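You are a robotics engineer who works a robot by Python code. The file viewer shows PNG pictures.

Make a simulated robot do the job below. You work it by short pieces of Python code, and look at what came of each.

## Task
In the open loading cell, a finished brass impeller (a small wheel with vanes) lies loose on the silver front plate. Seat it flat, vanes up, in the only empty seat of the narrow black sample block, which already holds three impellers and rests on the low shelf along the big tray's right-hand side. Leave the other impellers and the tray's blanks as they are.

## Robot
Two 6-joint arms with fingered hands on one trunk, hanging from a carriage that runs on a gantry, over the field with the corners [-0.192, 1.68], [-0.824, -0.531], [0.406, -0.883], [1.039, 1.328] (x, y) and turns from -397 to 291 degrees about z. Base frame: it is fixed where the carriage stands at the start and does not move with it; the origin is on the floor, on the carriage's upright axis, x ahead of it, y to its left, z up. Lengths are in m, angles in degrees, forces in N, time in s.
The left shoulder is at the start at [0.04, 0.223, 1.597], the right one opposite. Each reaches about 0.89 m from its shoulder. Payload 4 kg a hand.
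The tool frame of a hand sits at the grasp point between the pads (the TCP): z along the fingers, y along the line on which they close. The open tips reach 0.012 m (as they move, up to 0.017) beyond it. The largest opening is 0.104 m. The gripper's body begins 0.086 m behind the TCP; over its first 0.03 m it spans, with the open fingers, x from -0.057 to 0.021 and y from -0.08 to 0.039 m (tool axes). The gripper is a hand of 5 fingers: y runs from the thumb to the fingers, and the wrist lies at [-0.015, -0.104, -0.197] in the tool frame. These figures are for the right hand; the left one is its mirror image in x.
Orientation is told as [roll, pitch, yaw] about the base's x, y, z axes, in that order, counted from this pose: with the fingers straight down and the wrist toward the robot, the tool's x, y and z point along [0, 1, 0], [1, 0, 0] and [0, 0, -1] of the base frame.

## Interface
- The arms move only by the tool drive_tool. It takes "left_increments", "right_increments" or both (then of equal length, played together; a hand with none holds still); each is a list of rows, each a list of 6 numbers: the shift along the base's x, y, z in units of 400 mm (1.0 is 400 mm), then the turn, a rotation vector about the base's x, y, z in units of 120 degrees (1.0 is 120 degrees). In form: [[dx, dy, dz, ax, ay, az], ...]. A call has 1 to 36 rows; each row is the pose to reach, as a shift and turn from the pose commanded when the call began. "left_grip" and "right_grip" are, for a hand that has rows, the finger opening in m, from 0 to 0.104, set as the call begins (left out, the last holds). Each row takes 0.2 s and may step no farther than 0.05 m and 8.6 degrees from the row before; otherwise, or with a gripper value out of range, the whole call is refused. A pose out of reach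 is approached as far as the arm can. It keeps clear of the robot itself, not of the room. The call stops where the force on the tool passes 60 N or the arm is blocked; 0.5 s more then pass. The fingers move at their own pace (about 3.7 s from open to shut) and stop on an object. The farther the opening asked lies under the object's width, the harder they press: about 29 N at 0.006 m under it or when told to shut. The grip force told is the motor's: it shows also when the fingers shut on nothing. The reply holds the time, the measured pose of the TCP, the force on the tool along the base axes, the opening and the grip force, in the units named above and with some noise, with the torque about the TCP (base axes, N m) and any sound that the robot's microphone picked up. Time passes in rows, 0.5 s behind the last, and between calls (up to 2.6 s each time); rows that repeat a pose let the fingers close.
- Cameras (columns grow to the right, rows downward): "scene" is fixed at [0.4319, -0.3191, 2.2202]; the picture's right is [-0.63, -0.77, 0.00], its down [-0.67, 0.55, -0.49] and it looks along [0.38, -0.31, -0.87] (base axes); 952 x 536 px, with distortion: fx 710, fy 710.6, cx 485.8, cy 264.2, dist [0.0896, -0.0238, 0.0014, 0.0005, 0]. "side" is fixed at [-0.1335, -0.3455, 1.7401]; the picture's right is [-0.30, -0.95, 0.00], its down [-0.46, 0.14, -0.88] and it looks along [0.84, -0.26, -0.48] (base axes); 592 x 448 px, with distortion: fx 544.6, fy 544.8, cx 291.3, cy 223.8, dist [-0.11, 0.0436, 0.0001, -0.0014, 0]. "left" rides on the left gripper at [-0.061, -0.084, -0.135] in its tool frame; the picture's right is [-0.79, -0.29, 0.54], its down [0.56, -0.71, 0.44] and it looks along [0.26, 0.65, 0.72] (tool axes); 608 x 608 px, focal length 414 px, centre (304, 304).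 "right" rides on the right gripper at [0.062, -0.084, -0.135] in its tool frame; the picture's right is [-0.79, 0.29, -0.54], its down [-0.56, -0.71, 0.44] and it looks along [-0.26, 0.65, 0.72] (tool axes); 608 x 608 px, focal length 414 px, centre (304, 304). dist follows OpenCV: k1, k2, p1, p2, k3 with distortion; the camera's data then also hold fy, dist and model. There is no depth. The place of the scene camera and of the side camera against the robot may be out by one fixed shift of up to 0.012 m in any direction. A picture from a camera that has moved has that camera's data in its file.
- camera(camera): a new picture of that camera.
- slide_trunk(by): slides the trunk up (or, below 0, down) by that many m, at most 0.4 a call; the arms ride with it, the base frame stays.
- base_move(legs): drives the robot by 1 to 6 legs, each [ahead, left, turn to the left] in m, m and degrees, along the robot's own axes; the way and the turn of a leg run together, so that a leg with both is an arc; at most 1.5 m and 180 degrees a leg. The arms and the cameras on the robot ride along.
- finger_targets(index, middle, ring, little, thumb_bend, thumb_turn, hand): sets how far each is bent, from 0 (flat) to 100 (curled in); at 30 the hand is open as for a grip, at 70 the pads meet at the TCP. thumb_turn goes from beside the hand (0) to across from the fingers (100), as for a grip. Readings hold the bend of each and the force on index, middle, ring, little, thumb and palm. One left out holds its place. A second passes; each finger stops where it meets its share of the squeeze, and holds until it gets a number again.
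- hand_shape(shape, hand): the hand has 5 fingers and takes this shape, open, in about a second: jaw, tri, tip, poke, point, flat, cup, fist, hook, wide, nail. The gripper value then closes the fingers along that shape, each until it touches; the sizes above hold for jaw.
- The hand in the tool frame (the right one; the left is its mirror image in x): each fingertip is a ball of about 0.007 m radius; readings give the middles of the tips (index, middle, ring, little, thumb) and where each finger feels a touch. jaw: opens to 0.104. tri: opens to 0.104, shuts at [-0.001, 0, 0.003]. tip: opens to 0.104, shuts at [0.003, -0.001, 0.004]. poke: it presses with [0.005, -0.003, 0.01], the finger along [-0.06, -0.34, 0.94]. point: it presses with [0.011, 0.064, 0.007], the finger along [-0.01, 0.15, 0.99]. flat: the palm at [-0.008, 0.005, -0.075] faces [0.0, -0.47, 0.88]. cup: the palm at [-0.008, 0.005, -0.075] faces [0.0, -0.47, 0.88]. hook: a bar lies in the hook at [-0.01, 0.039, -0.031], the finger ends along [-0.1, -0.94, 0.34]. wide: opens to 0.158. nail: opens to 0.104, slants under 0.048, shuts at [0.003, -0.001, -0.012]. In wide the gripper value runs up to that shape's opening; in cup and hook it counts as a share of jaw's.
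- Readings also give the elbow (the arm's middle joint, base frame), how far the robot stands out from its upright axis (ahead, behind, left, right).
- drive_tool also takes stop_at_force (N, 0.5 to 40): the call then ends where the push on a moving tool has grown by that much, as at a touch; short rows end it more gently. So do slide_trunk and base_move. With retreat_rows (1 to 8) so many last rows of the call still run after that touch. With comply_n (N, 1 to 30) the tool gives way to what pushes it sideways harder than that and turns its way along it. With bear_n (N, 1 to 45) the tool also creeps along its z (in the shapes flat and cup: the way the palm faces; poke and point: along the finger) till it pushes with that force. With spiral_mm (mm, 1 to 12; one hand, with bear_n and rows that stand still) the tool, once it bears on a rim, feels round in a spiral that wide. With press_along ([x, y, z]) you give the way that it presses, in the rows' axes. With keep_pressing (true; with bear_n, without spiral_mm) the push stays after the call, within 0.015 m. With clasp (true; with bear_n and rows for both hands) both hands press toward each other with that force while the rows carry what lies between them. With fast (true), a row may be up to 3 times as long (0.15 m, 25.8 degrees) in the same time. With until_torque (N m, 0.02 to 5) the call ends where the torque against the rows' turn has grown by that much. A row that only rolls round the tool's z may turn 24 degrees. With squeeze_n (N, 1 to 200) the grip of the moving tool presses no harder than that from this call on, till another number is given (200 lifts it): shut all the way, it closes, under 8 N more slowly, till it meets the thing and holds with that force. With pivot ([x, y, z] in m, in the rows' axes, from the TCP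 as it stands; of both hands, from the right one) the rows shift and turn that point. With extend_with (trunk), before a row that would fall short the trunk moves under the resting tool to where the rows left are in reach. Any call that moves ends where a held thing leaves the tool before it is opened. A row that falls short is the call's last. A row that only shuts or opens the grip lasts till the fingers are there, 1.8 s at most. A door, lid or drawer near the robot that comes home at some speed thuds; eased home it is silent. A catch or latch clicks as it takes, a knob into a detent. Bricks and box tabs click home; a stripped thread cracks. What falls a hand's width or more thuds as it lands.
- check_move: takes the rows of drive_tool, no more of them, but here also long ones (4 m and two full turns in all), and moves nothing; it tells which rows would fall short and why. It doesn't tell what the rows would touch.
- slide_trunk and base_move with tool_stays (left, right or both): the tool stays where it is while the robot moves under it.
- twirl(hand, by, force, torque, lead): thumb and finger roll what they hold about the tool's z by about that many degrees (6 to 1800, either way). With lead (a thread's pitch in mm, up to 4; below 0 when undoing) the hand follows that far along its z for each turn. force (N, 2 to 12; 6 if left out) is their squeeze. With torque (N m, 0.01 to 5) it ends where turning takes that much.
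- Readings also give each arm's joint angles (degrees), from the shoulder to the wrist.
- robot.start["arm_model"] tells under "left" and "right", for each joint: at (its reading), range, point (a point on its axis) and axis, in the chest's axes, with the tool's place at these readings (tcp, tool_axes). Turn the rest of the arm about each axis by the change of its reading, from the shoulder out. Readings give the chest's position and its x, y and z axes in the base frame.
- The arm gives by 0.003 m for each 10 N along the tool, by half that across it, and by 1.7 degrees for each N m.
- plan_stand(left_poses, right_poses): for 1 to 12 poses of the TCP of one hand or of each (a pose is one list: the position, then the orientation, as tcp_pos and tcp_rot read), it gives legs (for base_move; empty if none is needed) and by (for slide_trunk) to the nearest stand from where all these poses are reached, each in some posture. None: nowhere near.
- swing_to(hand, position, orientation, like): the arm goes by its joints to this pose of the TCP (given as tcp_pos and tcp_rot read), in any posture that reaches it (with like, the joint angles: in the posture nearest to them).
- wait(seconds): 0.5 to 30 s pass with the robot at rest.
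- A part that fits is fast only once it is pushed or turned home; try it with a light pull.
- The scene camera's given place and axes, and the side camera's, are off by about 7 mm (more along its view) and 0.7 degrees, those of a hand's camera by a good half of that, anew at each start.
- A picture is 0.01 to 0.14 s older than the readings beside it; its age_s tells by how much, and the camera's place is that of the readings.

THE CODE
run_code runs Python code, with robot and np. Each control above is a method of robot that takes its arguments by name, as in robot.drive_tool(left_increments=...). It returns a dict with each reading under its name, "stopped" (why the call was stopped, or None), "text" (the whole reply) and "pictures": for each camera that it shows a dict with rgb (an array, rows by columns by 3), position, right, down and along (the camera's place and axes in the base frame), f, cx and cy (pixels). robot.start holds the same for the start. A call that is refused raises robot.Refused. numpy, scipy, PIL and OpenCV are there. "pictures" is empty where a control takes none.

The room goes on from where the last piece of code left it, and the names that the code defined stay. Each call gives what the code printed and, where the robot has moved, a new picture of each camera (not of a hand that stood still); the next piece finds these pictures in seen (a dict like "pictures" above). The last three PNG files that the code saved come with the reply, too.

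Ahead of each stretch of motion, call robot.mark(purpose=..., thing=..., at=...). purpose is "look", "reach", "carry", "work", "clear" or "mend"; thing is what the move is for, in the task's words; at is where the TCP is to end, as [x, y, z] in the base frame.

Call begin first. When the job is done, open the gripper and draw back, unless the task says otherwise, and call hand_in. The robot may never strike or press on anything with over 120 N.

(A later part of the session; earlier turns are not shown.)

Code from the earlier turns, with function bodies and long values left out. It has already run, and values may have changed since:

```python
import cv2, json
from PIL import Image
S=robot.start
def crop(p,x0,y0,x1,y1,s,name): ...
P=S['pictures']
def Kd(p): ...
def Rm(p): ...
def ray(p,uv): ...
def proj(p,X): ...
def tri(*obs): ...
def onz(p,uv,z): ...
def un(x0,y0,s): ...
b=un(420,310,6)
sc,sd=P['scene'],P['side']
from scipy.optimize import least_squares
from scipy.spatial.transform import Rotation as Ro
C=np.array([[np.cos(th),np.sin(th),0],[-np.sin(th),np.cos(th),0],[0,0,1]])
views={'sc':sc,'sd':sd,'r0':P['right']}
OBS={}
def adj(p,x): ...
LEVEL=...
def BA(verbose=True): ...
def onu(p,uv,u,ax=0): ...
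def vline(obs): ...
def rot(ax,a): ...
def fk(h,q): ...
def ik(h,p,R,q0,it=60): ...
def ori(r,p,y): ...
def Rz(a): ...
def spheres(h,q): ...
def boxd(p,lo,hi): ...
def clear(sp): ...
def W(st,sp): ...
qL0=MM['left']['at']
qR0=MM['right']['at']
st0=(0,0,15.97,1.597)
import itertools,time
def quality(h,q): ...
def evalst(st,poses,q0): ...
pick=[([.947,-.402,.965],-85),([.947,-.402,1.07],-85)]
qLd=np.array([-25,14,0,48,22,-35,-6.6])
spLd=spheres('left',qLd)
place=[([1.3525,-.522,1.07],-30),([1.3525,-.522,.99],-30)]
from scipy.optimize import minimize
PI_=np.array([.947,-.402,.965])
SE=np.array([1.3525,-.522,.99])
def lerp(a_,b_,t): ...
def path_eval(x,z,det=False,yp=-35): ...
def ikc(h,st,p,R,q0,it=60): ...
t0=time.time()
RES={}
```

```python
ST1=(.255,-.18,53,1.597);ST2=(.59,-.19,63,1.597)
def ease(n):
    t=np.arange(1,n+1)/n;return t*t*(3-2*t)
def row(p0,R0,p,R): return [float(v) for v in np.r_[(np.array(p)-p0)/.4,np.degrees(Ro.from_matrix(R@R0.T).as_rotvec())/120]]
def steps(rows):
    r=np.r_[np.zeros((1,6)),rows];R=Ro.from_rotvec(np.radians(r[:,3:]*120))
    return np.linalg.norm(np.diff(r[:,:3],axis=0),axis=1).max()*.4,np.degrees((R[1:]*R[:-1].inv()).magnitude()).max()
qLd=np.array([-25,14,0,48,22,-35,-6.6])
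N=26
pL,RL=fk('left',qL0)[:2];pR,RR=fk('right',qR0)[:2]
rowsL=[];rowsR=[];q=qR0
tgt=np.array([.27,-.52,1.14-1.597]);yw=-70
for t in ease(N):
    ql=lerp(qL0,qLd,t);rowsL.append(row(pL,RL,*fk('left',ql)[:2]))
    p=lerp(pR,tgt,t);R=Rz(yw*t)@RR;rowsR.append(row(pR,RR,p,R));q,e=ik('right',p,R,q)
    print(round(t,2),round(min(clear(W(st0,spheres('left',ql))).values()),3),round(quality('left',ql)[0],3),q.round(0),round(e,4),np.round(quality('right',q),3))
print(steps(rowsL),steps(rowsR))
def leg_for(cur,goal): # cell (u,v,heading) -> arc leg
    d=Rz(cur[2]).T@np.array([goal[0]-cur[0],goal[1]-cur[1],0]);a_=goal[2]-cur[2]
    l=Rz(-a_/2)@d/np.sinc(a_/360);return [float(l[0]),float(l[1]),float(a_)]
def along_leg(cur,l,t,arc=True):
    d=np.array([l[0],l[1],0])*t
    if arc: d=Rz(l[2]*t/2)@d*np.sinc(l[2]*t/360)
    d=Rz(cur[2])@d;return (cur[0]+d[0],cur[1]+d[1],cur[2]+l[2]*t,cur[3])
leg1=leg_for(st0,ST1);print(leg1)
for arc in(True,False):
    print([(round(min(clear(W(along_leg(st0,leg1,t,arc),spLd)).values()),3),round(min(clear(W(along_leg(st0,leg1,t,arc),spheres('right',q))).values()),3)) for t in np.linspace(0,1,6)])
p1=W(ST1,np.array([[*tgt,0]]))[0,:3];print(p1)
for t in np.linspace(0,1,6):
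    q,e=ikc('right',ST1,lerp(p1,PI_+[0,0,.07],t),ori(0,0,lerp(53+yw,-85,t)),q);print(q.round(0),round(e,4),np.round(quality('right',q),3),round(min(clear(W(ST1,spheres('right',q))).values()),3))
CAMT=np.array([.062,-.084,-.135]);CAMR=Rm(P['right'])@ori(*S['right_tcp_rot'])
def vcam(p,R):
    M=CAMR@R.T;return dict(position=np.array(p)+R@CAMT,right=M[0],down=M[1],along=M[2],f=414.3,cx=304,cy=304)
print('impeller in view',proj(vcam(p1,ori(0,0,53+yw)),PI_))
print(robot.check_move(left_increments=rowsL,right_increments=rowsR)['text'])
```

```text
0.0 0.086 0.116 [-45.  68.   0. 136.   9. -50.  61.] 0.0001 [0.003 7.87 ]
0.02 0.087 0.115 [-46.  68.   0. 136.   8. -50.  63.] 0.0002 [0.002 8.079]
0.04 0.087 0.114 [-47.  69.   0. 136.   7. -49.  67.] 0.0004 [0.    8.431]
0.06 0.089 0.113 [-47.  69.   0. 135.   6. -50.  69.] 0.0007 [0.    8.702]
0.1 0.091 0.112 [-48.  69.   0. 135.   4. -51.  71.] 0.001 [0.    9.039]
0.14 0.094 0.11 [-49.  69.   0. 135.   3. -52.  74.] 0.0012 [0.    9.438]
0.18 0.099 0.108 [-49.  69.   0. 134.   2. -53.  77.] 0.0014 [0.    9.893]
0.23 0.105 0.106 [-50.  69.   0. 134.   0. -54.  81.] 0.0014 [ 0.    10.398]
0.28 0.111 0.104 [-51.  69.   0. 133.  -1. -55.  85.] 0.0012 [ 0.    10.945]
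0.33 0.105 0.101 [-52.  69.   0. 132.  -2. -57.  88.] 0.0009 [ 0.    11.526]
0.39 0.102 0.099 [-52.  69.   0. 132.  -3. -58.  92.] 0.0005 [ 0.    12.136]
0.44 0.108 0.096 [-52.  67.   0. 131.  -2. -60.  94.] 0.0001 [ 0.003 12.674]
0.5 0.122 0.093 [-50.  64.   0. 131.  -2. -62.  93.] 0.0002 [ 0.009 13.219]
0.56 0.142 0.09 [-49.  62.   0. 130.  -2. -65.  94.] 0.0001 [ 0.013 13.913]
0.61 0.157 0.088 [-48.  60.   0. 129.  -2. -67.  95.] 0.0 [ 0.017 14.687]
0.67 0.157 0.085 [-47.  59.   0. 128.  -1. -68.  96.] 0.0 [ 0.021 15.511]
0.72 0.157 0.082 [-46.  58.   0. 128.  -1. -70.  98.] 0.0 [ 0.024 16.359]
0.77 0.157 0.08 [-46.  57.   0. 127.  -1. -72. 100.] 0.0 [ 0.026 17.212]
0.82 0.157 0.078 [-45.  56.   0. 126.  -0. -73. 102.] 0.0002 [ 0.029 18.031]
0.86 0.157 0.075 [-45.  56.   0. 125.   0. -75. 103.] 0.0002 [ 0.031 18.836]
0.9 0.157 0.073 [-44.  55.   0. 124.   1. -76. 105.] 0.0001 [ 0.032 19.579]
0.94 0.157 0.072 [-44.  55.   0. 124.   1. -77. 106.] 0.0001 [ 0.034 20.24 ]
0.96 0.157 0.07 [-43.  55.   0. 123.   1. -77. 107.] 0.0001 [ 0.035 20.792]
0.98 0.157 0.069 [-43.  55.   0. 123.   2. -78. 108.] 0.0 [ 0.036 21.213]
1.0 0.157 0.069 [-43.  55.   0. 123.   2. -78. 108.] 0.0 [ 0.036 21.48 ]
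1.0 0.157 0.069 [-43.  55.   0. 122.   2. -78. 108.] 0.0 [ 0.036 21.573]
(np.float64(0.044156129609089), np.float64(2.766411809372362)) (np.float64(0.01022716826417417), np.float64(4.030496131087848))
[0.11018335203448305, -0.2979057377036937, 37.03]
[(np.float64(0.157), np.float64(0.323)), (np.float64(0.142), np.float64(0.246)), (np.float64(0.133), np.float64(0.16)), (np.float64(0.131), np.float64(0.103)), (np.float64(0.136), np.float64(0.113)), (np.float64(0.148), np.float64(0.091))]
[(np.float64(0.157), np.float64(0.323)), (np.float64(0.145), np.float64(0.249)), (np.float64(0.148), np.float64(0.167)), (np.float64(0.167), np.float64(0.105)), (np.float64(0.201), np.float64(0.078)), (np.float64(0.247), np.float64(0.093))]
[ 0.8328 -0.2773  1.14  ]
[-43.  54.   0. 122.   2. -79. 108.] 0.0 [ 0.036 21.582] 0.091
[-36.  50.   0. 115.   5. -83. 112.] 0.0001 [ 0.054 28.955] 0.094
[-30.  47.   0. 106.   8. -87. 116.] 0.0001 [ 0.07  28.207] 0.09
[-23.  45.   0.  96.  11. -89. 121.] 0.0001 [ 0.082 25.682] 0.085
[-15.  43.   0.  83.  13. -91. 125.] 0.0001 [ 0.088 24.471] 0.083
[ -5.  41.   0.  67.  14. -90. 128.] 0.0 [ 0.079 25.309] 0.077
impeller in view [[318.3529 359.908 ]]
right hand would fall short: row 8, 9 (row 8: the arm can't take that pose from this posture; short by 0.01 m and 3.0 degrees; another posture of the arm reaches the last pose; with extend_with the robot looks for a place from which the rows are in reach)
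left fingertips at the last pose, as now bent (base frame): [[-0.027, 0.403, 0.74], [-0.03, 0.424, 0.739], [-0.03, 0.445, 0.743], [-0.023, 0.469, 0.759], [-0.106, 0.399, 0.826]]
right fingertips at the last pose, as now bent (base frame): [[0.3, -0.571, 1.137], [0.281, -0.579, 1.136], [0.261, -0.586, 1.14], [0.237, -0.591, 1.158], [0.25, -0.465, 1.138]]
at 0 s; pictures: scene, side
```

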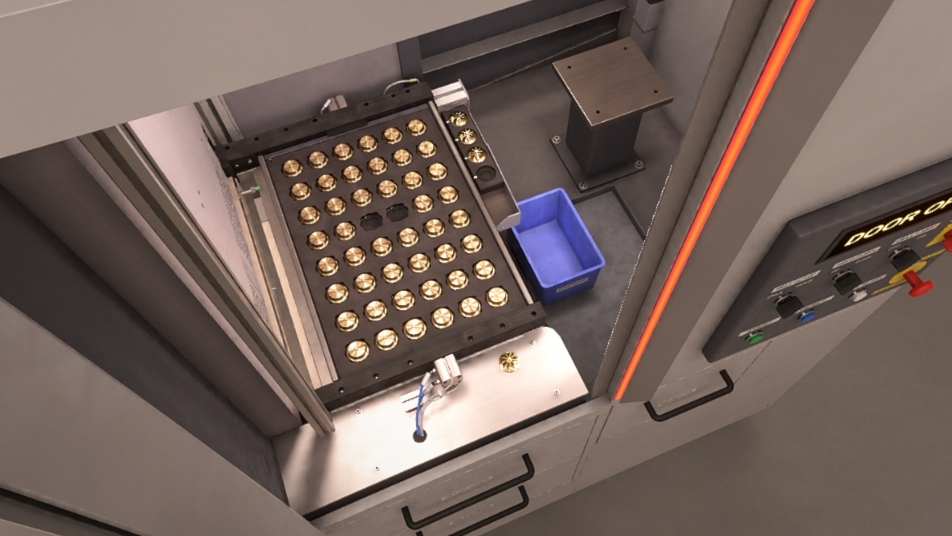

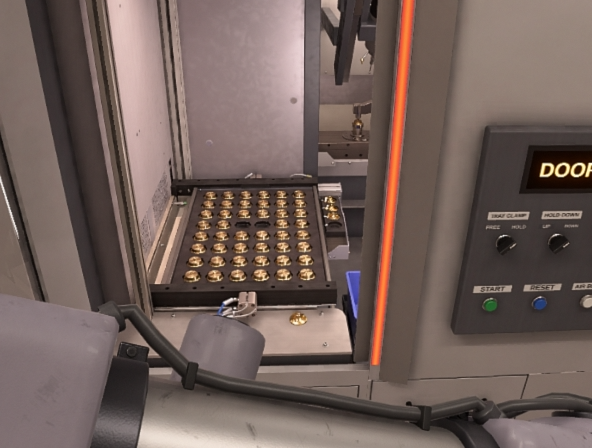

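```python
tgt=np.array([.27,-.525,1.115-1.597]);yw=-82
qR1,e=ik('right',tgt,Rz(yw)@RR,[-43,55,0,122,2,-78,108]);print(qR1,e)
rowsR=[row(pR,RR,*fk('right',lerp(qR0,qR1,t))[:2]) for t in ease(N)]
p1=W(ST1,np.array([[*tgt,0]]))[0,:3];print(p1,proj(vcam(p1,ori(0,0,53+yw)),PI_),steps(rowsR))
for arc in(True,False): print([round(float(min(clear(W(along_leg(st0,leg1,t,arc),spheres('right',qR1))).values())),3) for t in np.linspace(0,1,9)])
ck=robot.check_move(left_increments=rowsL,right_increments=rowsR)['text'];print(ck)
if 'short' not in ck:
    robot.mark(purpose='reach',thing='loose brass impeller (idle left arm lowered to pass the open door)',at=[float(v) for v in C.T@p1])
    r=robot.drive_tool(left_increments=rowsL,right_increments=rowsR)
    print(r['text'])
```

```text
[-31.83    40.8974   0.     115.9133  -2.0441 -86.3208 103.8222] 2.0501407777590295e-05
[ 0.8368 -0.2803  1.115 ] [[308.9672 324.3751]] (np.float64(0.011812301833278084), np.float64(4.7713415805256325))
[0.323, 0.287, 0.228, 0.173, 0.126, 0.096, 0.096, 0.124, 0.128]
[0.323, 0.289, 0.232, 0.181, 0.135, 0.099, 0.076, 0.071, 0.083]
every row is in reach
left fingertips at the last pose, as now bent (base frame): [[-0.027, 0.403, 0.74], [-0.03, 0.424, 0.739], [-0.03, 0.445, 0.743], [-0.023, 0.469, 0.759], [-0.106, 0.399, 0.826]]
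right fingertips at the last pose, as now bent (base frame): [[0.289, -0.581, 1.112], [0.268, -0.585, 1.111], [0.248, -0.588, 1.115], [0.223, -0.587, 1.133], [0.262, -0.467, 1.113]]
clock: 5.7
left_tcp_pos: [-0.0647, 0.4069, 0.7843]
left_tcp_rot: [3.5, 46.7, 10.0]
left_contact_force: [0.9, -0.3, 0.6]
left_wrist_torque: [-0.02, 0.01, -0.03]
left_width: 0.1039
left_grasp_force: 0.1
left_shape: jaw
left_bend: [30.0, 30.0, 30.0, 30.0, 30.0, 98.0]
left_finger forces: [0.1, 0.1, 0.0, 0.1, 0.1, 0.0]
left_fingertips: [[-0.0112, 0.0579, 0.0039], [0.0095, 0.0594, 0.0036], [0.0306, 0.0586, -0.0002], [0.0549, 0.0557, -0.0178], [0.0003, -0.0591, 0.0012]]
left_joint angles: [-25.2, 14.0, 0.0, 48.4, 22.1, -35.0, -6.9]
left_elbow: [-0.076, 0.3074, 1.2827]
right_tcp_pos: [0.2705, -0.5261, 1.1147]
right_tcp_rot: [-0.1, 0.1, -81.7]
right_contact_force: [-1.1, -0.2, -0.4]
right_wrist_torque: [0.02, 0.0, -0.04]
right_width: 0.1038
right_grasp_force: 0.1
right_shape: jaw
right_bend: [30.0, 30.0, 30.0, 30.0, 30.0, 98.0]
right_finger forces: [0.1, 0.0, 0.0, 0.0, 0.0, 0.1]
right_fingertips: [[0.0113, 0.058, 0.0026], [-0.0096, 0.0593, 0.004], [-0.0314, 0.0591, 0.0004], [-0.0543, 0.0542, -0.0183], [-0.0004, -0.0589, 0.0017]]
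right_joint angles: [-31.9, 41.3, 0.0, 116.0, -1.5, -86.2, 103.8]
right_elbow: [-0.071, -0.4483, 1.3636]
left joints allow a turn about the tool's z of: [30.0, -70.0]
right joints allow a turn about the tool's z of: [40.0, -30.0]
trunk travel left (down, up): [-0.77, 0.03]
robot x, y, heading: [-0.0024, -0.0006, 0.3]
stands out: [0.334, 0.143, 0.477, 0.604]
chest position: [-0.0005, -0.0001, 1.5969]
chest axes: [[1.0, 0.0, 0.0001], [0.0, 1.0, -0.0001], [-0.0001, 0.0001, 1.0]]
at 6 s; pictures: scene, right, left, side
```

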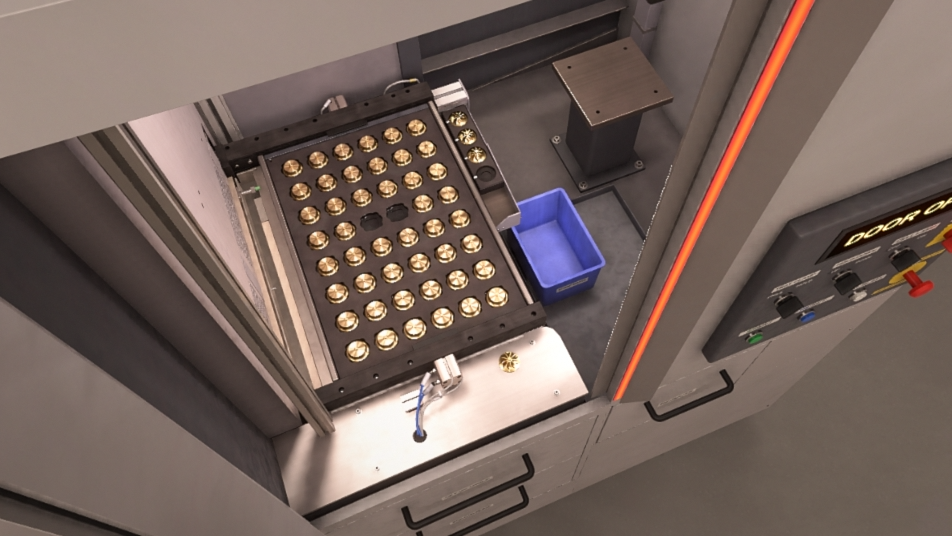

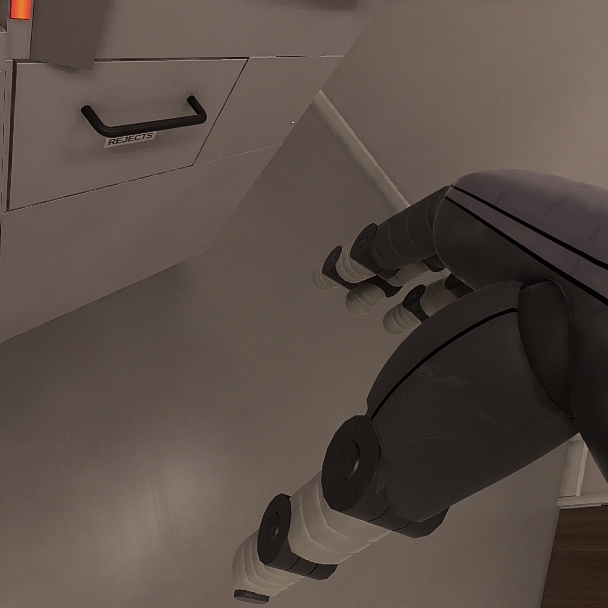

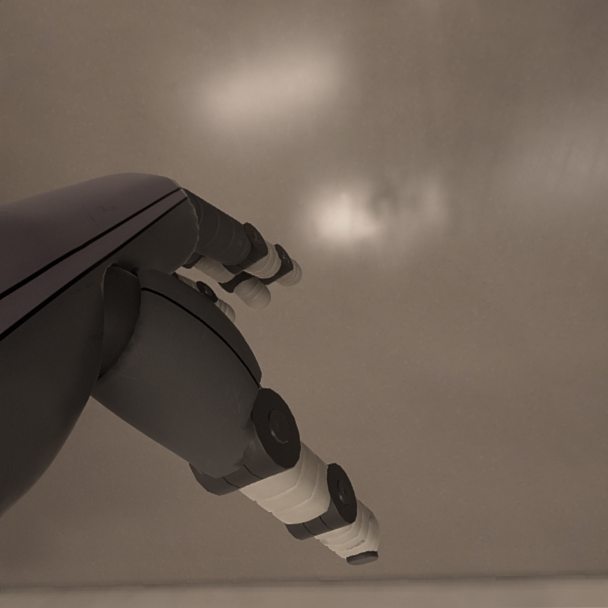

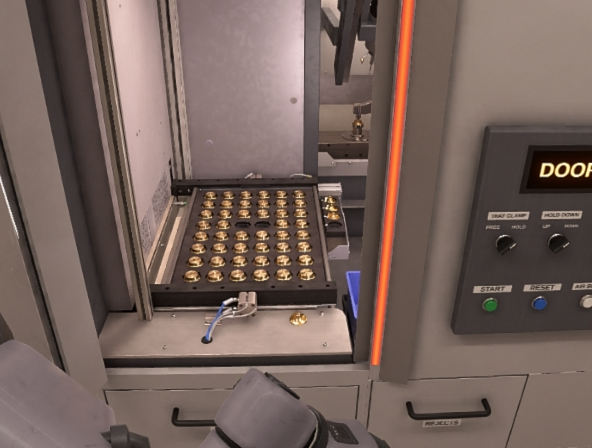

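```python
robot.mark(purpose='reach',thing='loose brass impeller',at=[float(v) for v in C.T@p1])
r=robot.base_move(legs=[leg1])
def show(r):
    print('\n'.join(l for l in r['text'].split('\n') if not l.startswith('left')));print('stopped',r['stopped'],'cell',C@np.array(r['right_tcp_pos']),r['right_tcp_rot'][2]+15.97)
def stand(r):
    c_=C@np.array(r['chest position']);ax=np.array(r['chest axes'])[0];return (c_[0],c_[1],np.degrees(np.arctan2(ax[1],ax[0]))+15.97,c_[2])
show(r);print(stand(r))
```

```text
clock: 8.1
right_tcp_pos: [0.7246, -0.5055, 1.1162]
right_tcp_rot: [0.0, 0.2, -45.1]
right_contact_force: [-0.2, 0.1, 0.2]
right_wrist_torque: [-0.04, -0.02, 0.01]
right_width: 0.1038
right_grasp_force: 0.1
right_shape: jaw
right_bend: [30.0, 30.0, 30.0, 30.0, 30.0, 98.0]
right_finger forces: [0.0, 0.0, 0.0, 0.1, 0.0, 0.1]
right_fingertips: [[0.0113, 0.058, 0.0026], [-0.0096, 0.0593, 0.004], [-0.0314, 0.0591, 0.0004], [-0.0543, 0.0542, -0.0183], [-0.0004, -0.0589, 0.0017]]
right_joint angles: [-31.9, 41.3, 0.0, 116.0, -1.6, -86.3, 103.8]
right_elbow: [0.4054, -0.6496, 1.361]
trunk travel left (down, up): [-0.77, 0.03]
robot x, y, heading: [0.1939, -0.2498, 36.4]
stands out: [0.334, 0.143, 0.477, 0.603]
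chest position: [0.1946, -0.2453, 1.5978]
chest axes: [[0.8024, 0.5968, 0.0], [-0.5968, 0.8024, -0.0001], [-0.0001, 0.0001, 1.0]]
stopped None cell [ 0.8357 -0.2866  1.1162] -29.130000000000003
(np.float64(0.25457995655650173), np.float64(-0.18229178730729936), np.float64(52.610715750089916), np.float64(1.5978))
at 8 s; pictures: scene, right, left, side
```

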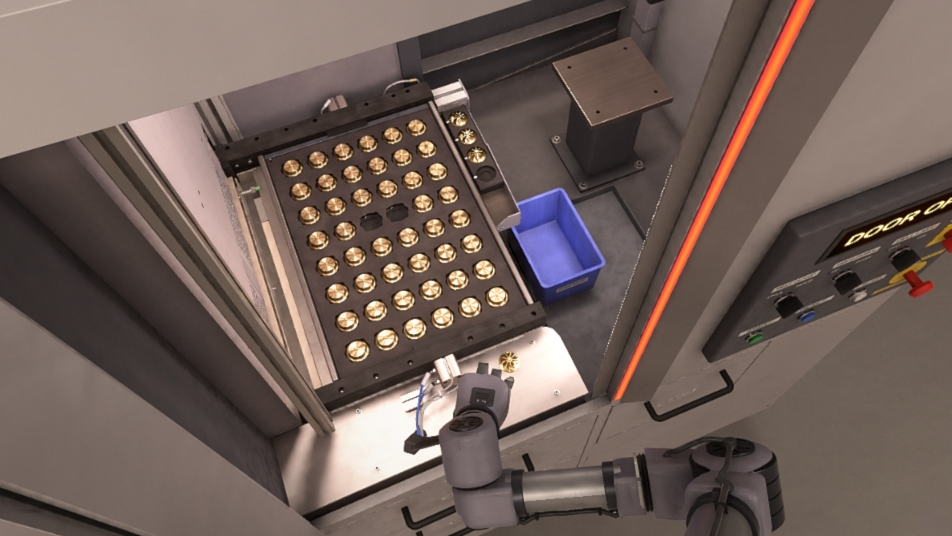

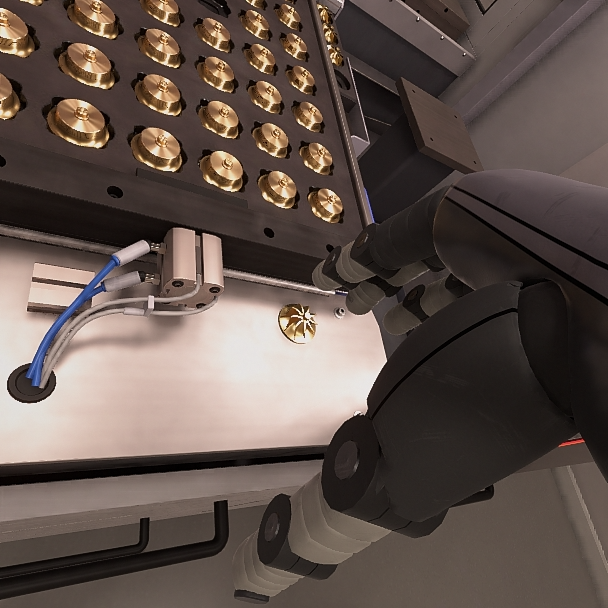

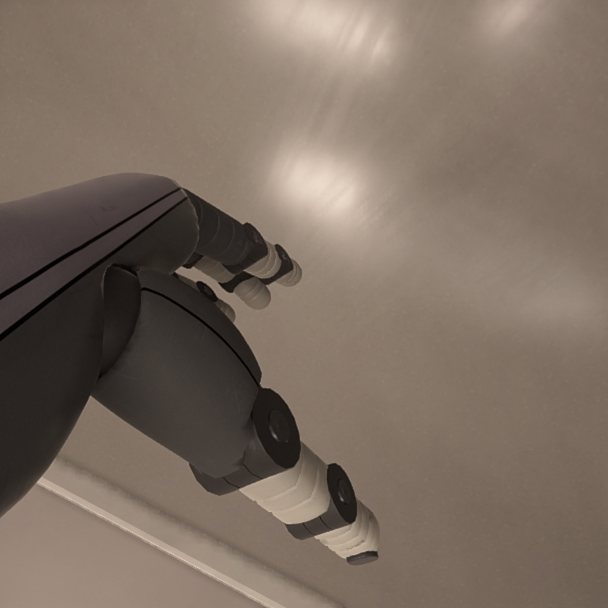

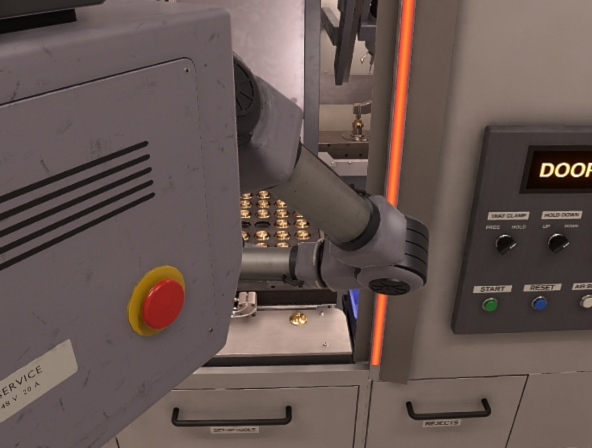

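```python
def snap(cam='right',n=6):
    ps=[];rs=[]
    for i in range(n):
        r_=robot.camera(camera=cam);ps.append(r_['pictures'][cam]);rs.append(r_)
    p=dict(ps[0]);p['rgb']=np.mean([q_['rgb'].astype(float) for q_ in ps],0).round().astype(np.uint8)
    p['position']=np.mean([q_['position'] for q_ in ps],0)
    p['right'],p['down'],p['along']=Ro.from_matrix([Rm(q_) for q_ in ps]).mean().as_matrix()
    print('pos sd',np.std([q_['position'] for q_ in ps],0),list(rs[0].keys())[:6])
    return p
r1=snap();print(r1['position'],seen['right']['position'])
crop(r1,265,290,355,360,12,'a.png')
crop(r1,0,140,400,440,4,'b.png')
crop(r1,290,0,400,170,7,'c.png')
```

```text
pos sd [0. 0. 0.] ['stopped', 'text', 'taken', 'pictures']
[ 0.7101 -0.4035  1.2507] [ 0.7101 -0.4035  1.2507]
at 8 s; pictures: a.png, b.png, c.png
```

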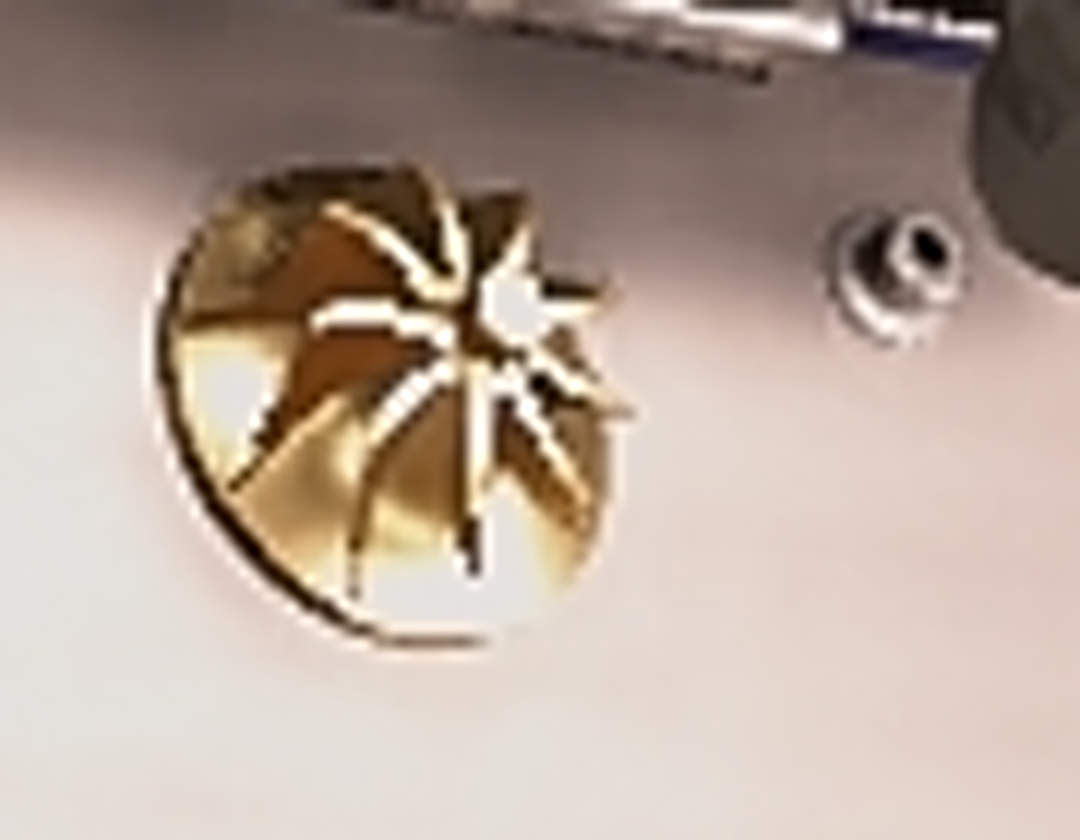

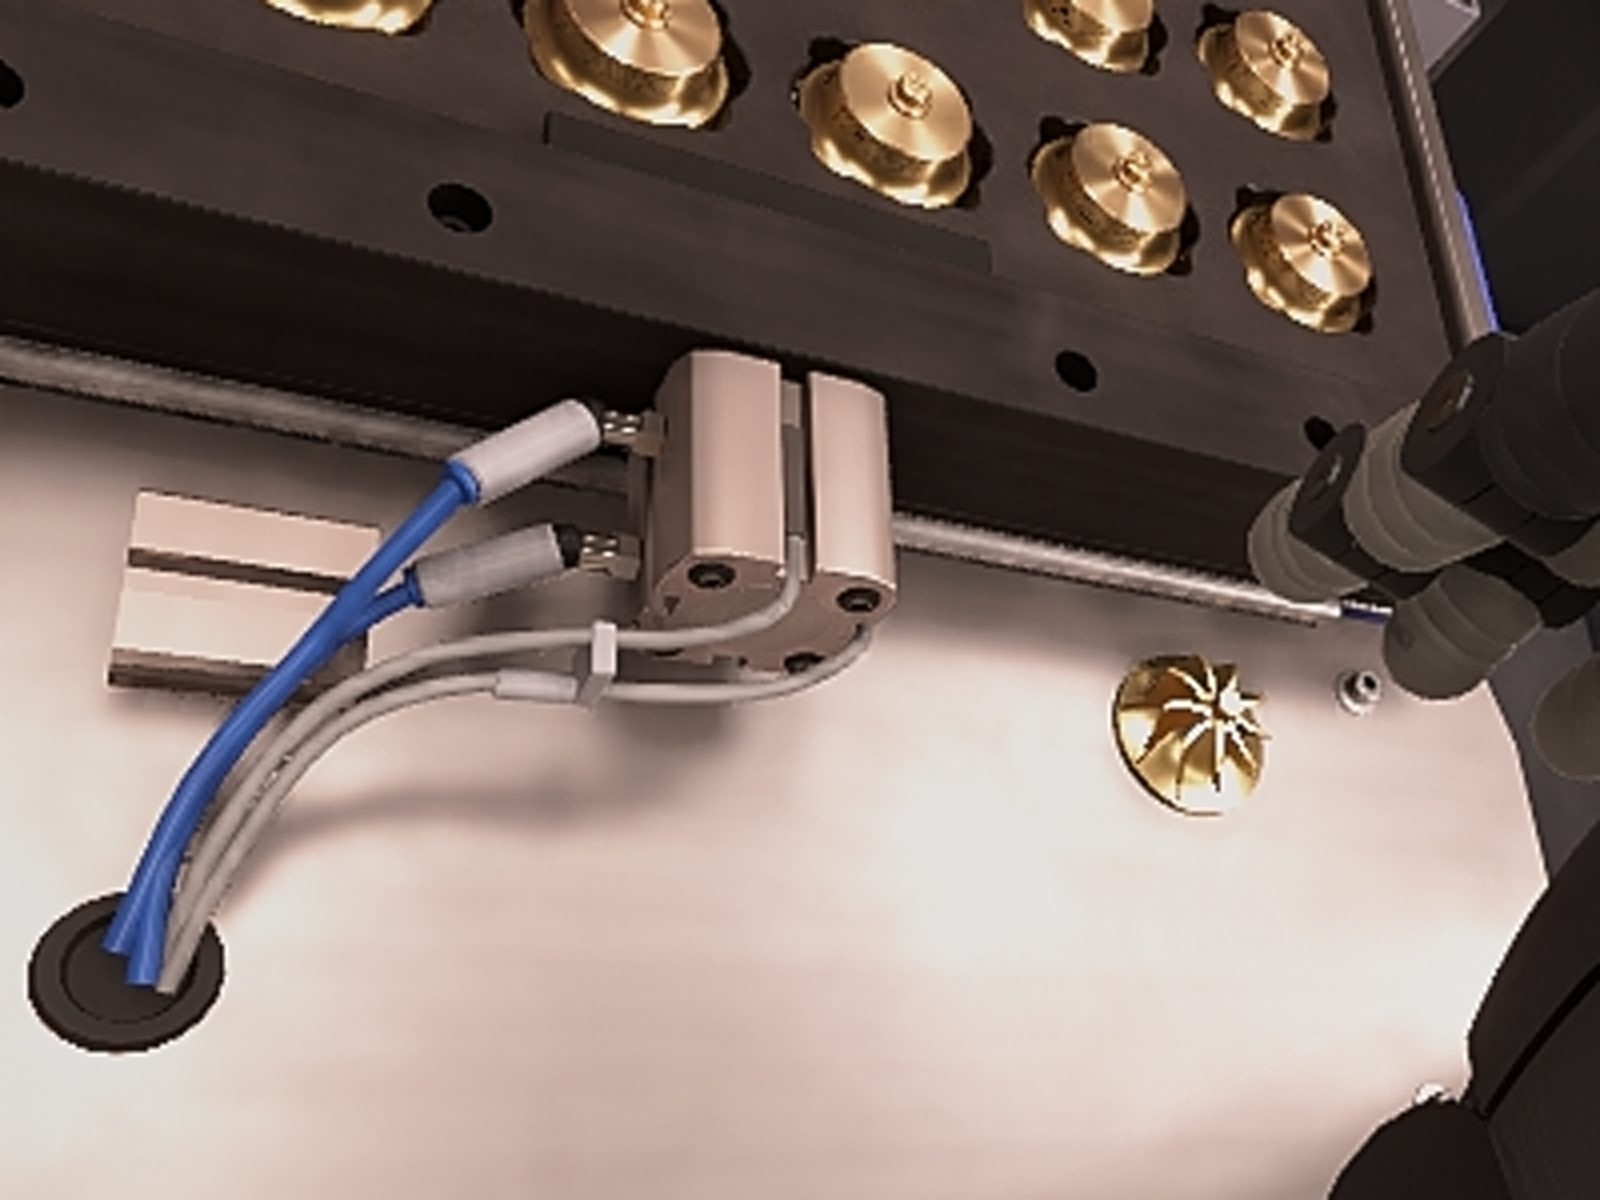

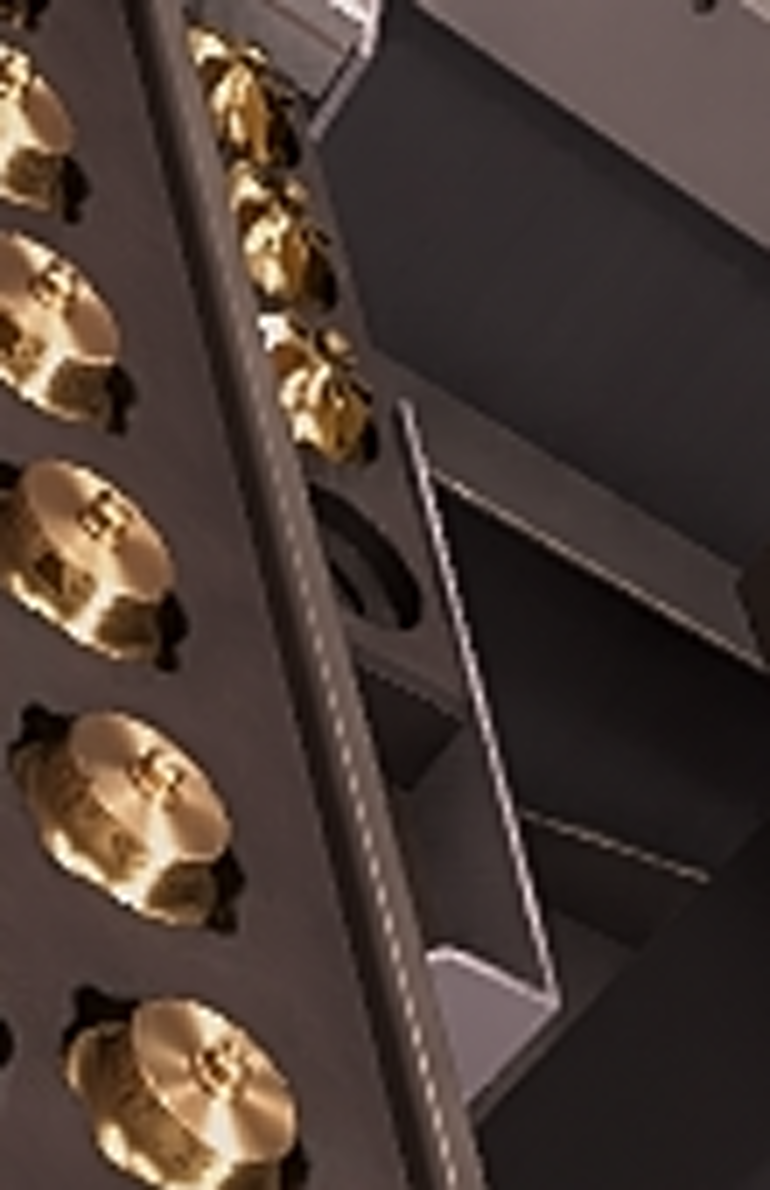

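```python
views['r1']=r1
e4=un(0,140,4);e7=un(290,0,7);e12=un(265,290,12)
for k,uv in {'hole4':e4(460,208),'hole3':e4(1076,371),'screw1':e12(926,248),'grom':e4(126,970),'shelfcorner':e7(553,998),'shelfc2':e7(447,952)}.items(): OBS[k]['r1']=uv
OBS['nose']={'r1':e12(513,307),'sc':b(538,297)}
def BA(verbose=True,only=None):
    names=[k for k in OBS if len(OBS[k])>1];hv=[v for v in views if v[0]=='r'];n0=18+6*len(hv)
    X0=np.array([tri(*[(views[v],uv) for v,uv in OBS[k].items()])[0] for k in names])
    def cams(x):
        o={'sc':adj(sc,x[:6]),'sd':adj(sd,x[6:12])}
        for i,v in enumerate(hv): o[v]=adj(views[v],x[12:18]+x[18+6*i:24+6*i])
        return o
    def res(x):
        cs=cams(x);X=dict(zip(names,x[n0:].reshape(-1,3)));r=[]
        for v in cs:
            ks=[k for k in names if v in OBS[k]]
            if ks: r+=list(((proj(cs[v],[X[k] for k in ks])-np.array([OBS[k][v] for k in ks]))/(0.4 if v in('sc','sd') else 0.6)).ravel())
        r+=list(x[:n0]/np.array([.009,.009,.012,.01,.01,.01]*2+[.003,.003,.004,.006,.006,.006]+[.0004,.0004,.0004,.0015,.0015,.0015]*len(hv)))
        for L in LEVEL:
            z=np.array([X[k][2] for k in L]); r+=list((z-z.mean())/.0003)
        return np.array(r)
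    s=least_squares(res,np.r_[np.zeros(n0),X0.ravel()],x_scale=0.01)
    cs=cams(s.x);X=dict(zip(names,s.x[n0:].reshape(-1,3)));sdv=np.sqrt(np.diag(np.linalg.inv(s.jac.T@s.jac)))
    global MOUNT;MOUNT=s.x[12:18]
    if verbose:
        print(s.cost,s.x[:n0].reshape(-1,6),'mount sd',sdv[12:18])
        for i,k in enumerate(names):
            if only is None or only in OBS[k]: print(k,C@X[k],sdv[n0+3*i:n0+3*i+3],{v:np.round(proj(cs[v],X[k])[0]-uv,1).tolist() for v,uv in OBS[k].items()})
    return cs,X
cs,X=BA(only='r1')
def circfit(p,uvs,z):
    Q=np.array([C@onz(p,uv,z) for uv in uvs])[:,:2]
    s=least_squares(lambda x:np.linalg.norm(Q-x[:2],axis=1)-x[2],[*Q.mean(0),.015]);return s.x,np.abs(s.fun).max().round(4)
rim=[e12(*w) for w in [(172,300),(172,380),(200,465),(260,550),(340,615),(430,637),(520,625),(590,540),(612,450),(215,215),(300,172)]]
tips=[e12(*w) for w in [(312,322),(328,205),(418,165),(525,195),(615,290),(632,412),(588,505),(482,510),(370,442)]]
for z in(.953,.956,.959,.962): print('rim',z,circfit(cs['r1'],rim,z))
for z in(.964,.967,.97,.973): print('tips',z,circfit(cs['r1'],tips,z))
```

```text
13.324742758174509 [[-0.004  -0.0033  0.002   0.0047  0.016   0.0061]
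 [-0.0031 -0.0069 -0.0104  0.0025  0.0044 -0.0001]
 [ 0.0004  0.0012  0.0019  0.0011 -0.0002 -0.0058]
 [-0.      0.      0.      0.0009  0.0002 -0.0002]
 [ 0.      0.     -0.     -0.0008 -0.0002 -0.0001]] mount sd [0.0028 0.0023 0.0032 0.0033 0.0033 0.0042]
screw1 [ 0.9703 -0.4582  0.9578] [0.0025 0.003  0.0045] {'sc': [0.1, -0.4], 'sd': [0.1, 0.0], 'r1': [-0.6, 0.5]}
hole3 [ 0.9991 -0.3448  1.0144] [0.0028 0.0029 0.0044] {'sc': [0.3, 0.3], 'sd': [-0.0, -0.0], 'r1': [-0.0, -0.4]}
shelfcorner [ 1.2376 -0.5499  0.9797] [0.004  0.0043 0.0051] {'sc': [0.2, 0.0], 'sd': [-0.0, 0.2], 'r1': [-0.0, -0.4]}
shelfc2 [ 1.2381 -0.5236  0.9788] [0.0041 0.0042 0.0051] {'sc': [-0.2, 0.1], 'sd': [0.2, 0.4], 'r1': [0.3, -0.4]}
hole4 [ 0.9986 -0.2275  1.0145] [0.0032 0.0029 0.0044] {'sc': [-0.2, -0.1], 'sd': [-0.1, 0.2], 'r0': [0.1, -0.2], 'r1': [0.1, 0.1]}
grom [ 0.8849 -0.1984  0.9551] [0.0028 0.0028 0.0045] {'sc': [0.1, -0.0], 'r0': [-0.3, -0.3], 'r1': [0.1, -0.0]}
nose [ 0.9492 -0.4011  0.9747] [0.0026 0.0031 0.0048] {'r1': [0.1, 0.3], 'sc': [-0.2, -0.2]}
rim 0.953 (array([ 0.9519, -0.4043,  0.0205]), np.float64(0.0005))
rim 0.956 (array([ 0.9503, -0.4022,  0.0203]), np.float64(0.0005))
rim 0.959 (array([ 0.9487, -0.4001,  0.0201]), np.float64(0.0005))
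rim 0.962 (array([ 0.9471, -0.3979,  0.0199]), np.float64(0.0005))
tips 0.964 (array([ 0.9524, -0.4051,  0.0153]), np.float64(0.0004))
tips 0.967 (array([ 0.9508, -0.4029,  0.0152]), np.float64(0.0004))
tips 0.97 (array([ 0.9491, -0.4007,  0.015 ]), np.float64(0.0004))
tips 0.973 (array([ 0.9474, -0.3985,  0.0148]), np.float64(0.0004))
at 8 s; pictures: none, as the robot has not moved
```

```python
def toolcam(x=np.zeros(6)): return adj(dict(position=CAMT,right=CAMR[0],down=CAMR[1],along=CAMR[2],f=414.3,cx=304,cy=304),x)
for rr,pp in((S,P['right']),(r,r1)):
    R_=ori(*rr['right_tcp_rot']);print(R_.T@(pp['position']-np.array(rr['right_tcp_pos'])),(Rm(pp)@R_).ravel())
def sphere_outline(p,c_,rad):
    d=np.array(c_)-p['position'];D=np.linalg.norm(d);d/=D;e1=np.cross(d,[0.3,0.2,1]);e1/=np.linalg.norm(e1);e2=np.cross(d,e1)
    t=np.linspace(0,2*np.pi,60);return proj(p,c_+rad*(np.outer(np.cos(t),e1)+np.outer(np.sin(t),e2)))
def overlay(im,x0,y0,x1,y1,s,curves,name,gain=1,gamma=1):
    c_=cv2.resize(im[y0:y1,x0:x1],None,fx=s,fy=s,interpolation=cv2.INTER_CUBIC);c_=np.clip(255*(c_/255.)**gamma*gain,0,255).astype(np.uint8)
    for cv_,col in curves:
        w=((np.array(cv_)-[x0,y0]+.5)*s-.5).round().astype(np.int32)
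        if len(w)==1: cv2.drawMarker(c_,tuple(int(v) for v in w[0]),col,cv2.MARKER_CROSS,12,1)
        else: cv2.polylines(c_,[w],False,col,1,cv2.LINE_AA)
    Image.fromarray(c_).save(name)
ft=np.array(r['right_fingertips'])
cur=[(sphere_outline(toolcam(),f_,.007),(255,0,0)) for f_ in ft]+[(sphere_outline(toolcam(MOUNT),f_,.007),(0,255,0)) for f_ in ft]
overlay(r1['rgb'],295,220,445,350,8,cur,'a.png',gamma=.6)
overlay(r1['rgb'],200,470,350,608,8,cur,'b.png',gamma=.6)
```

```text
[ 0.0606 -0.083  -0.1354] [-0.7883  0.2881 -0.5437 -0.5583 -0.7064  0.4352 -0.2586  0.6467  0.7176]
[ 0.0617 -0.083  -0.1342] [-0.7887  0.289  -0.5426 -0.5588 -0.7049  0.4369 -0.2562  0.6478  0.7174]
at 8 s; pictures: a.png, b.png
```

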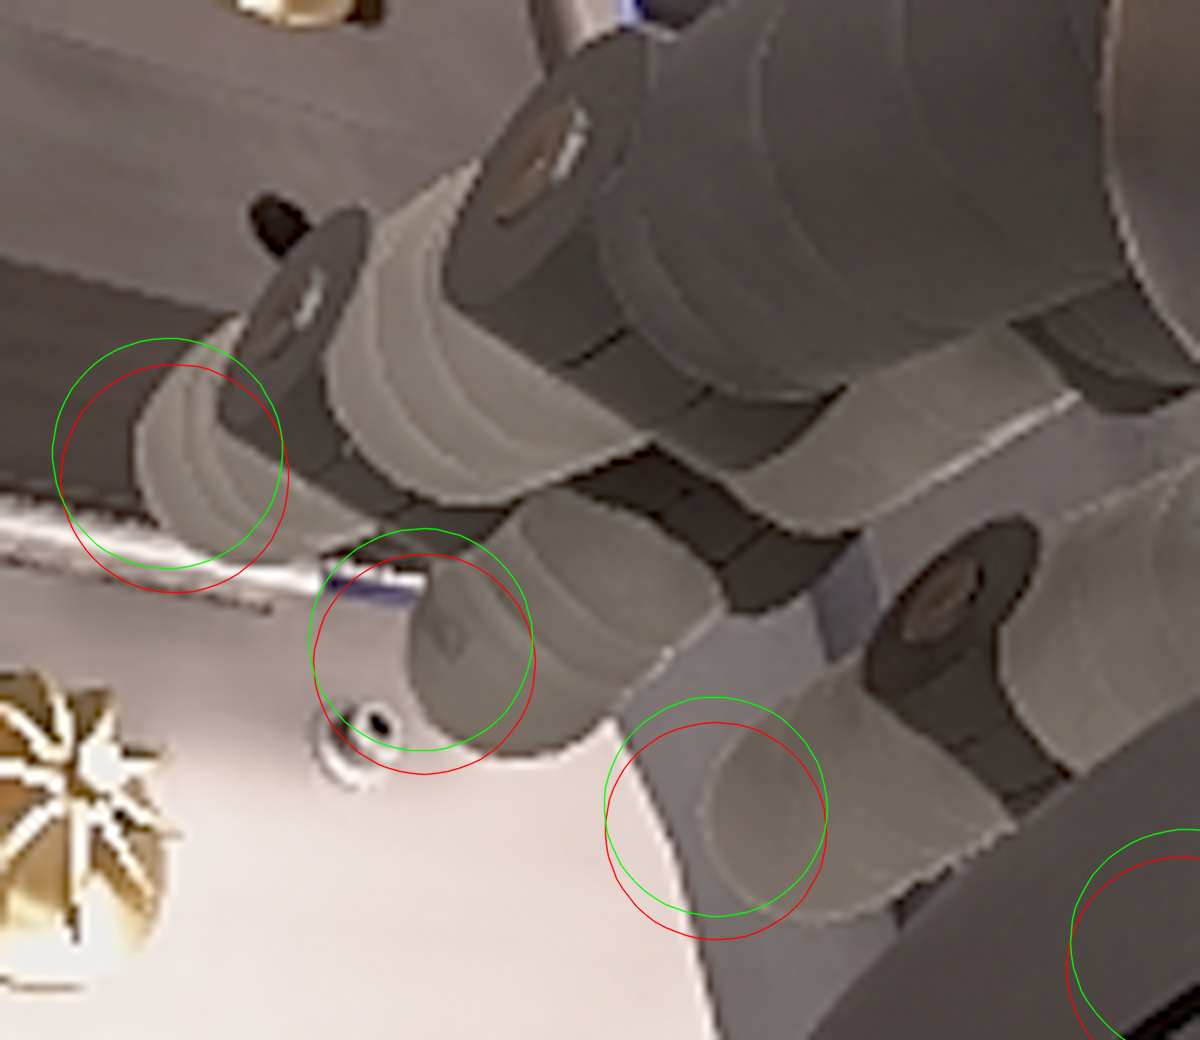

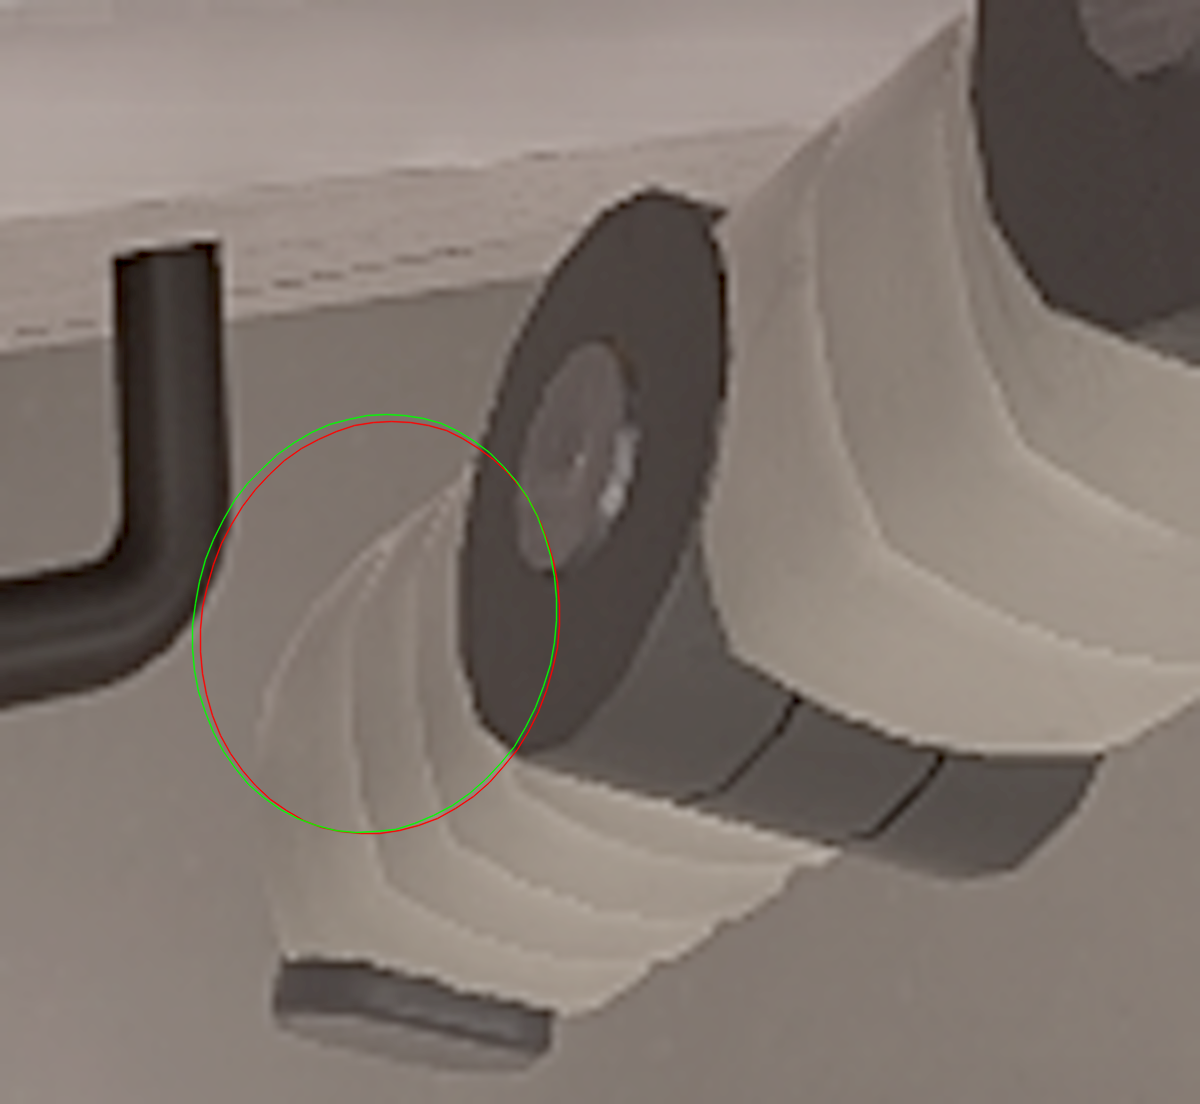

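```python
CAMT=np.array([.0615,-.084,-.135])
fa=un(295,220,8);fb=un(200,470,8)
SIL=[(ft[0],[fa(*w) for w in[(137,440),(142,490),(165,535),(205,562)]]),(ft[1],[fa(*w) for w in[(408,650),(418,700),(450,738),(500,757),(560,752)]]),
(ft[2],[fa(*w) for w in[(708,810),(718,860),(750,900),(810,920),(725,755)]]),(ft[4],[fb(*w) for w in[(258,760),(262,860),(285,650),(340,585)]])]
def silres(m):
    p=toolcam(m);o=[]
    for c_,uvs in SIL:
        for uv in uvs:
            o_,v=ray(p,uv);o.append(np.linalg.norm(np.cross(c_-o_,v))-.007)
    return np.array(o)
s=least_squares(lambda m:np.r_[silres(m)/.0005,m/np.array([.003,.003,.005,.006,.006,.006])],np.zeros(6),x_scale=.01);print(s.x,silres(s.x)*1000)
def BA(verbose=True,only=None,wsil=.0008):
    names=[k for k in OBS if len(OBS[k])>1];hv=[v for v in views if v[0]=='r'];n0=18+6*len(hv)
    X0=np.array([tri(*[(views[v],uv) for v,uv in OBS[k].items()])[0] for k in names])
    def cams(x):
        o={'sc':adj(sc,x[:6]),'sd':adj(sd,x[6:12])}
        for i,v in enumerate(hv): o[v]=adj(views[v],x[12:18]+x[18+6*i:24+6*i])
        return o
    def res(x):
        cs=cams(x);X=dict(zip(names,x[n0:].reshape(-1,3)));r=[]
        for v in cs:
            ks=[k for k in names if v in OBS[k]]
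            if ks: r+=list(((proj(cs[v],[X[k] for k in ks])-np.array([OBS[k][v] for k in ks]))/(0.4 if v in('sc','sd') else 0.6)).ravel())
        r+=list(x[:n0]/np.array([.009,.009,.012,.01,.01,.01]*2+[.003,.003,.005,.006,.006,.006]+[.0004,.0004,.0004,.0015,.0015,.0015]*len(hv)))
        r+=list(silres(x[12:18])/wsil)
        for L in LEVEL:
            z=np.array([X[k][2] for k in L]); r+=list((z-z.mean())/.0003)
        return np.array(r)
    s=least_squares(res,np.r_[np.zeros(n0),X0.ravel()],x_scale=0.01)
    cs=cams(s.x);X=dict(zip(names,s.x[n0:].reshape(-1,3)));sdv=np.sqrt(np.diag(np.linalg.inv(s.jac.T@s.jac)))
    global MOUNT;MOUNT=s.x[12:18]
    if verbose:
        print(s.cost,s.x[:n0].reshape(-1,6),'mount sd',sdv[12:18],'sil',(silres(MOUNT)*1000).round(1))
        for i,k in enumerate(names):
            if only is None or only in OBS[k]: print(k,C@X[k],sdv[n0+3*i:n0+3*i+3],{v:np.round(proj(cs[v],X[k])[0]-uv,1).tolist() for v,uv in OBS[k].items()})
    return cs,X
cs,X=BA(only='r1');print(C@X['seat'],C@X['hole2'])
```

```text
[-0.0034  0.0008  0.0104  0.0009  0.0074 -0.0017] [-0.0686  0.1075  0.4047  0.3761 -0.4294 -0.0816  0.0835  0.0463  0.1371 -0.06   -0.1232 -0.2429 -0.6434  0.0011 -0.0158  0.26    0.1353  0.0078]
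20.81005417363238 [[-0.0056 -0.0053  0.0038  0.0058  0.0153  0.0045]
 [-0.0044 -0.0051 -0.0099  0.0058  0.0023 -0.001 ]
 [-0.0045  0.0001  0.0101  0.0051  0.0005 -0.0048]
 [ 0.0002  0.0001  0.      0.0016 -0.0014 -0.0008]
 [-0.0002  0.     -0.0001 -0.0008  0.0006 -0.0001]] mount sd [0.0006 0.0006 0.0014 0.0028 0.0029 0.0036] sil [-0.4 -0.1  0.3  0.4 -0.7 -0.2  0.1  0.3  0.5 -0.5 -0.3 -0.2 -0.3 -0.5  0.6  0.9  0.6  0.3]
screw1 [ 0.9755 -0.4601  0.9462] [0.0013 0.0022 0.0023] {'sc': [0.1, -0.4], 'sd': [0.1, -0.1], 'r1': [-0.5, 0.6]}
hole3 [ 1.005  -0.3459  1.0031] [0.0015 0.0019 0.0022] {'sc': [0.3, 0.3], 'sd': [0.0, -0.1], 'r1': [-0.1, -0.3]}
shelfcorner [ 1.2457 -0.5534  0.9666] [0.0029 0.0036 0.0031] {'sc': [0.1, 0.1], 'sd': [-0.0, 0.3], 'r1': [-0.0, -0.4]}
shelfc2 [ 1.2462 -0.5268  0.9658] [0.0029 0.0034 0.0031] {'sc': [-0.2, 0.1], 'sd': [0.3, 0.4], 'r1': [0.3, -0.4]}
hole4 [ 1.0047 -0.2276  1.0031] [0.0018 0.0015 0.0022] {'sc': [-0.2, -0.2], 'sd': [-0.1, 0.2], 'r0': [0.3, 0.1], 'r1': [-0.0, 0.2]}
grom [ 0.8896 -0.1981  0.9443] [0.0013 0.0013 0.0023] {'sc': [0.1, 0.0], 'r0': [-0.1, -0.1], 'r1': [0.0, -0.1]}
nose [ 0.9543 -0.4025  0.9634] [0.0014 0.0023 0.0028] {'r1': [0.1, 0.3], 'sc': [-0.2, -0.2]}
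[ 1.3676 -0.5274  0.9639] [ 1.006  -0.4101  1.0031]
at 8 s; pictures: none, as the robot has not moved
```

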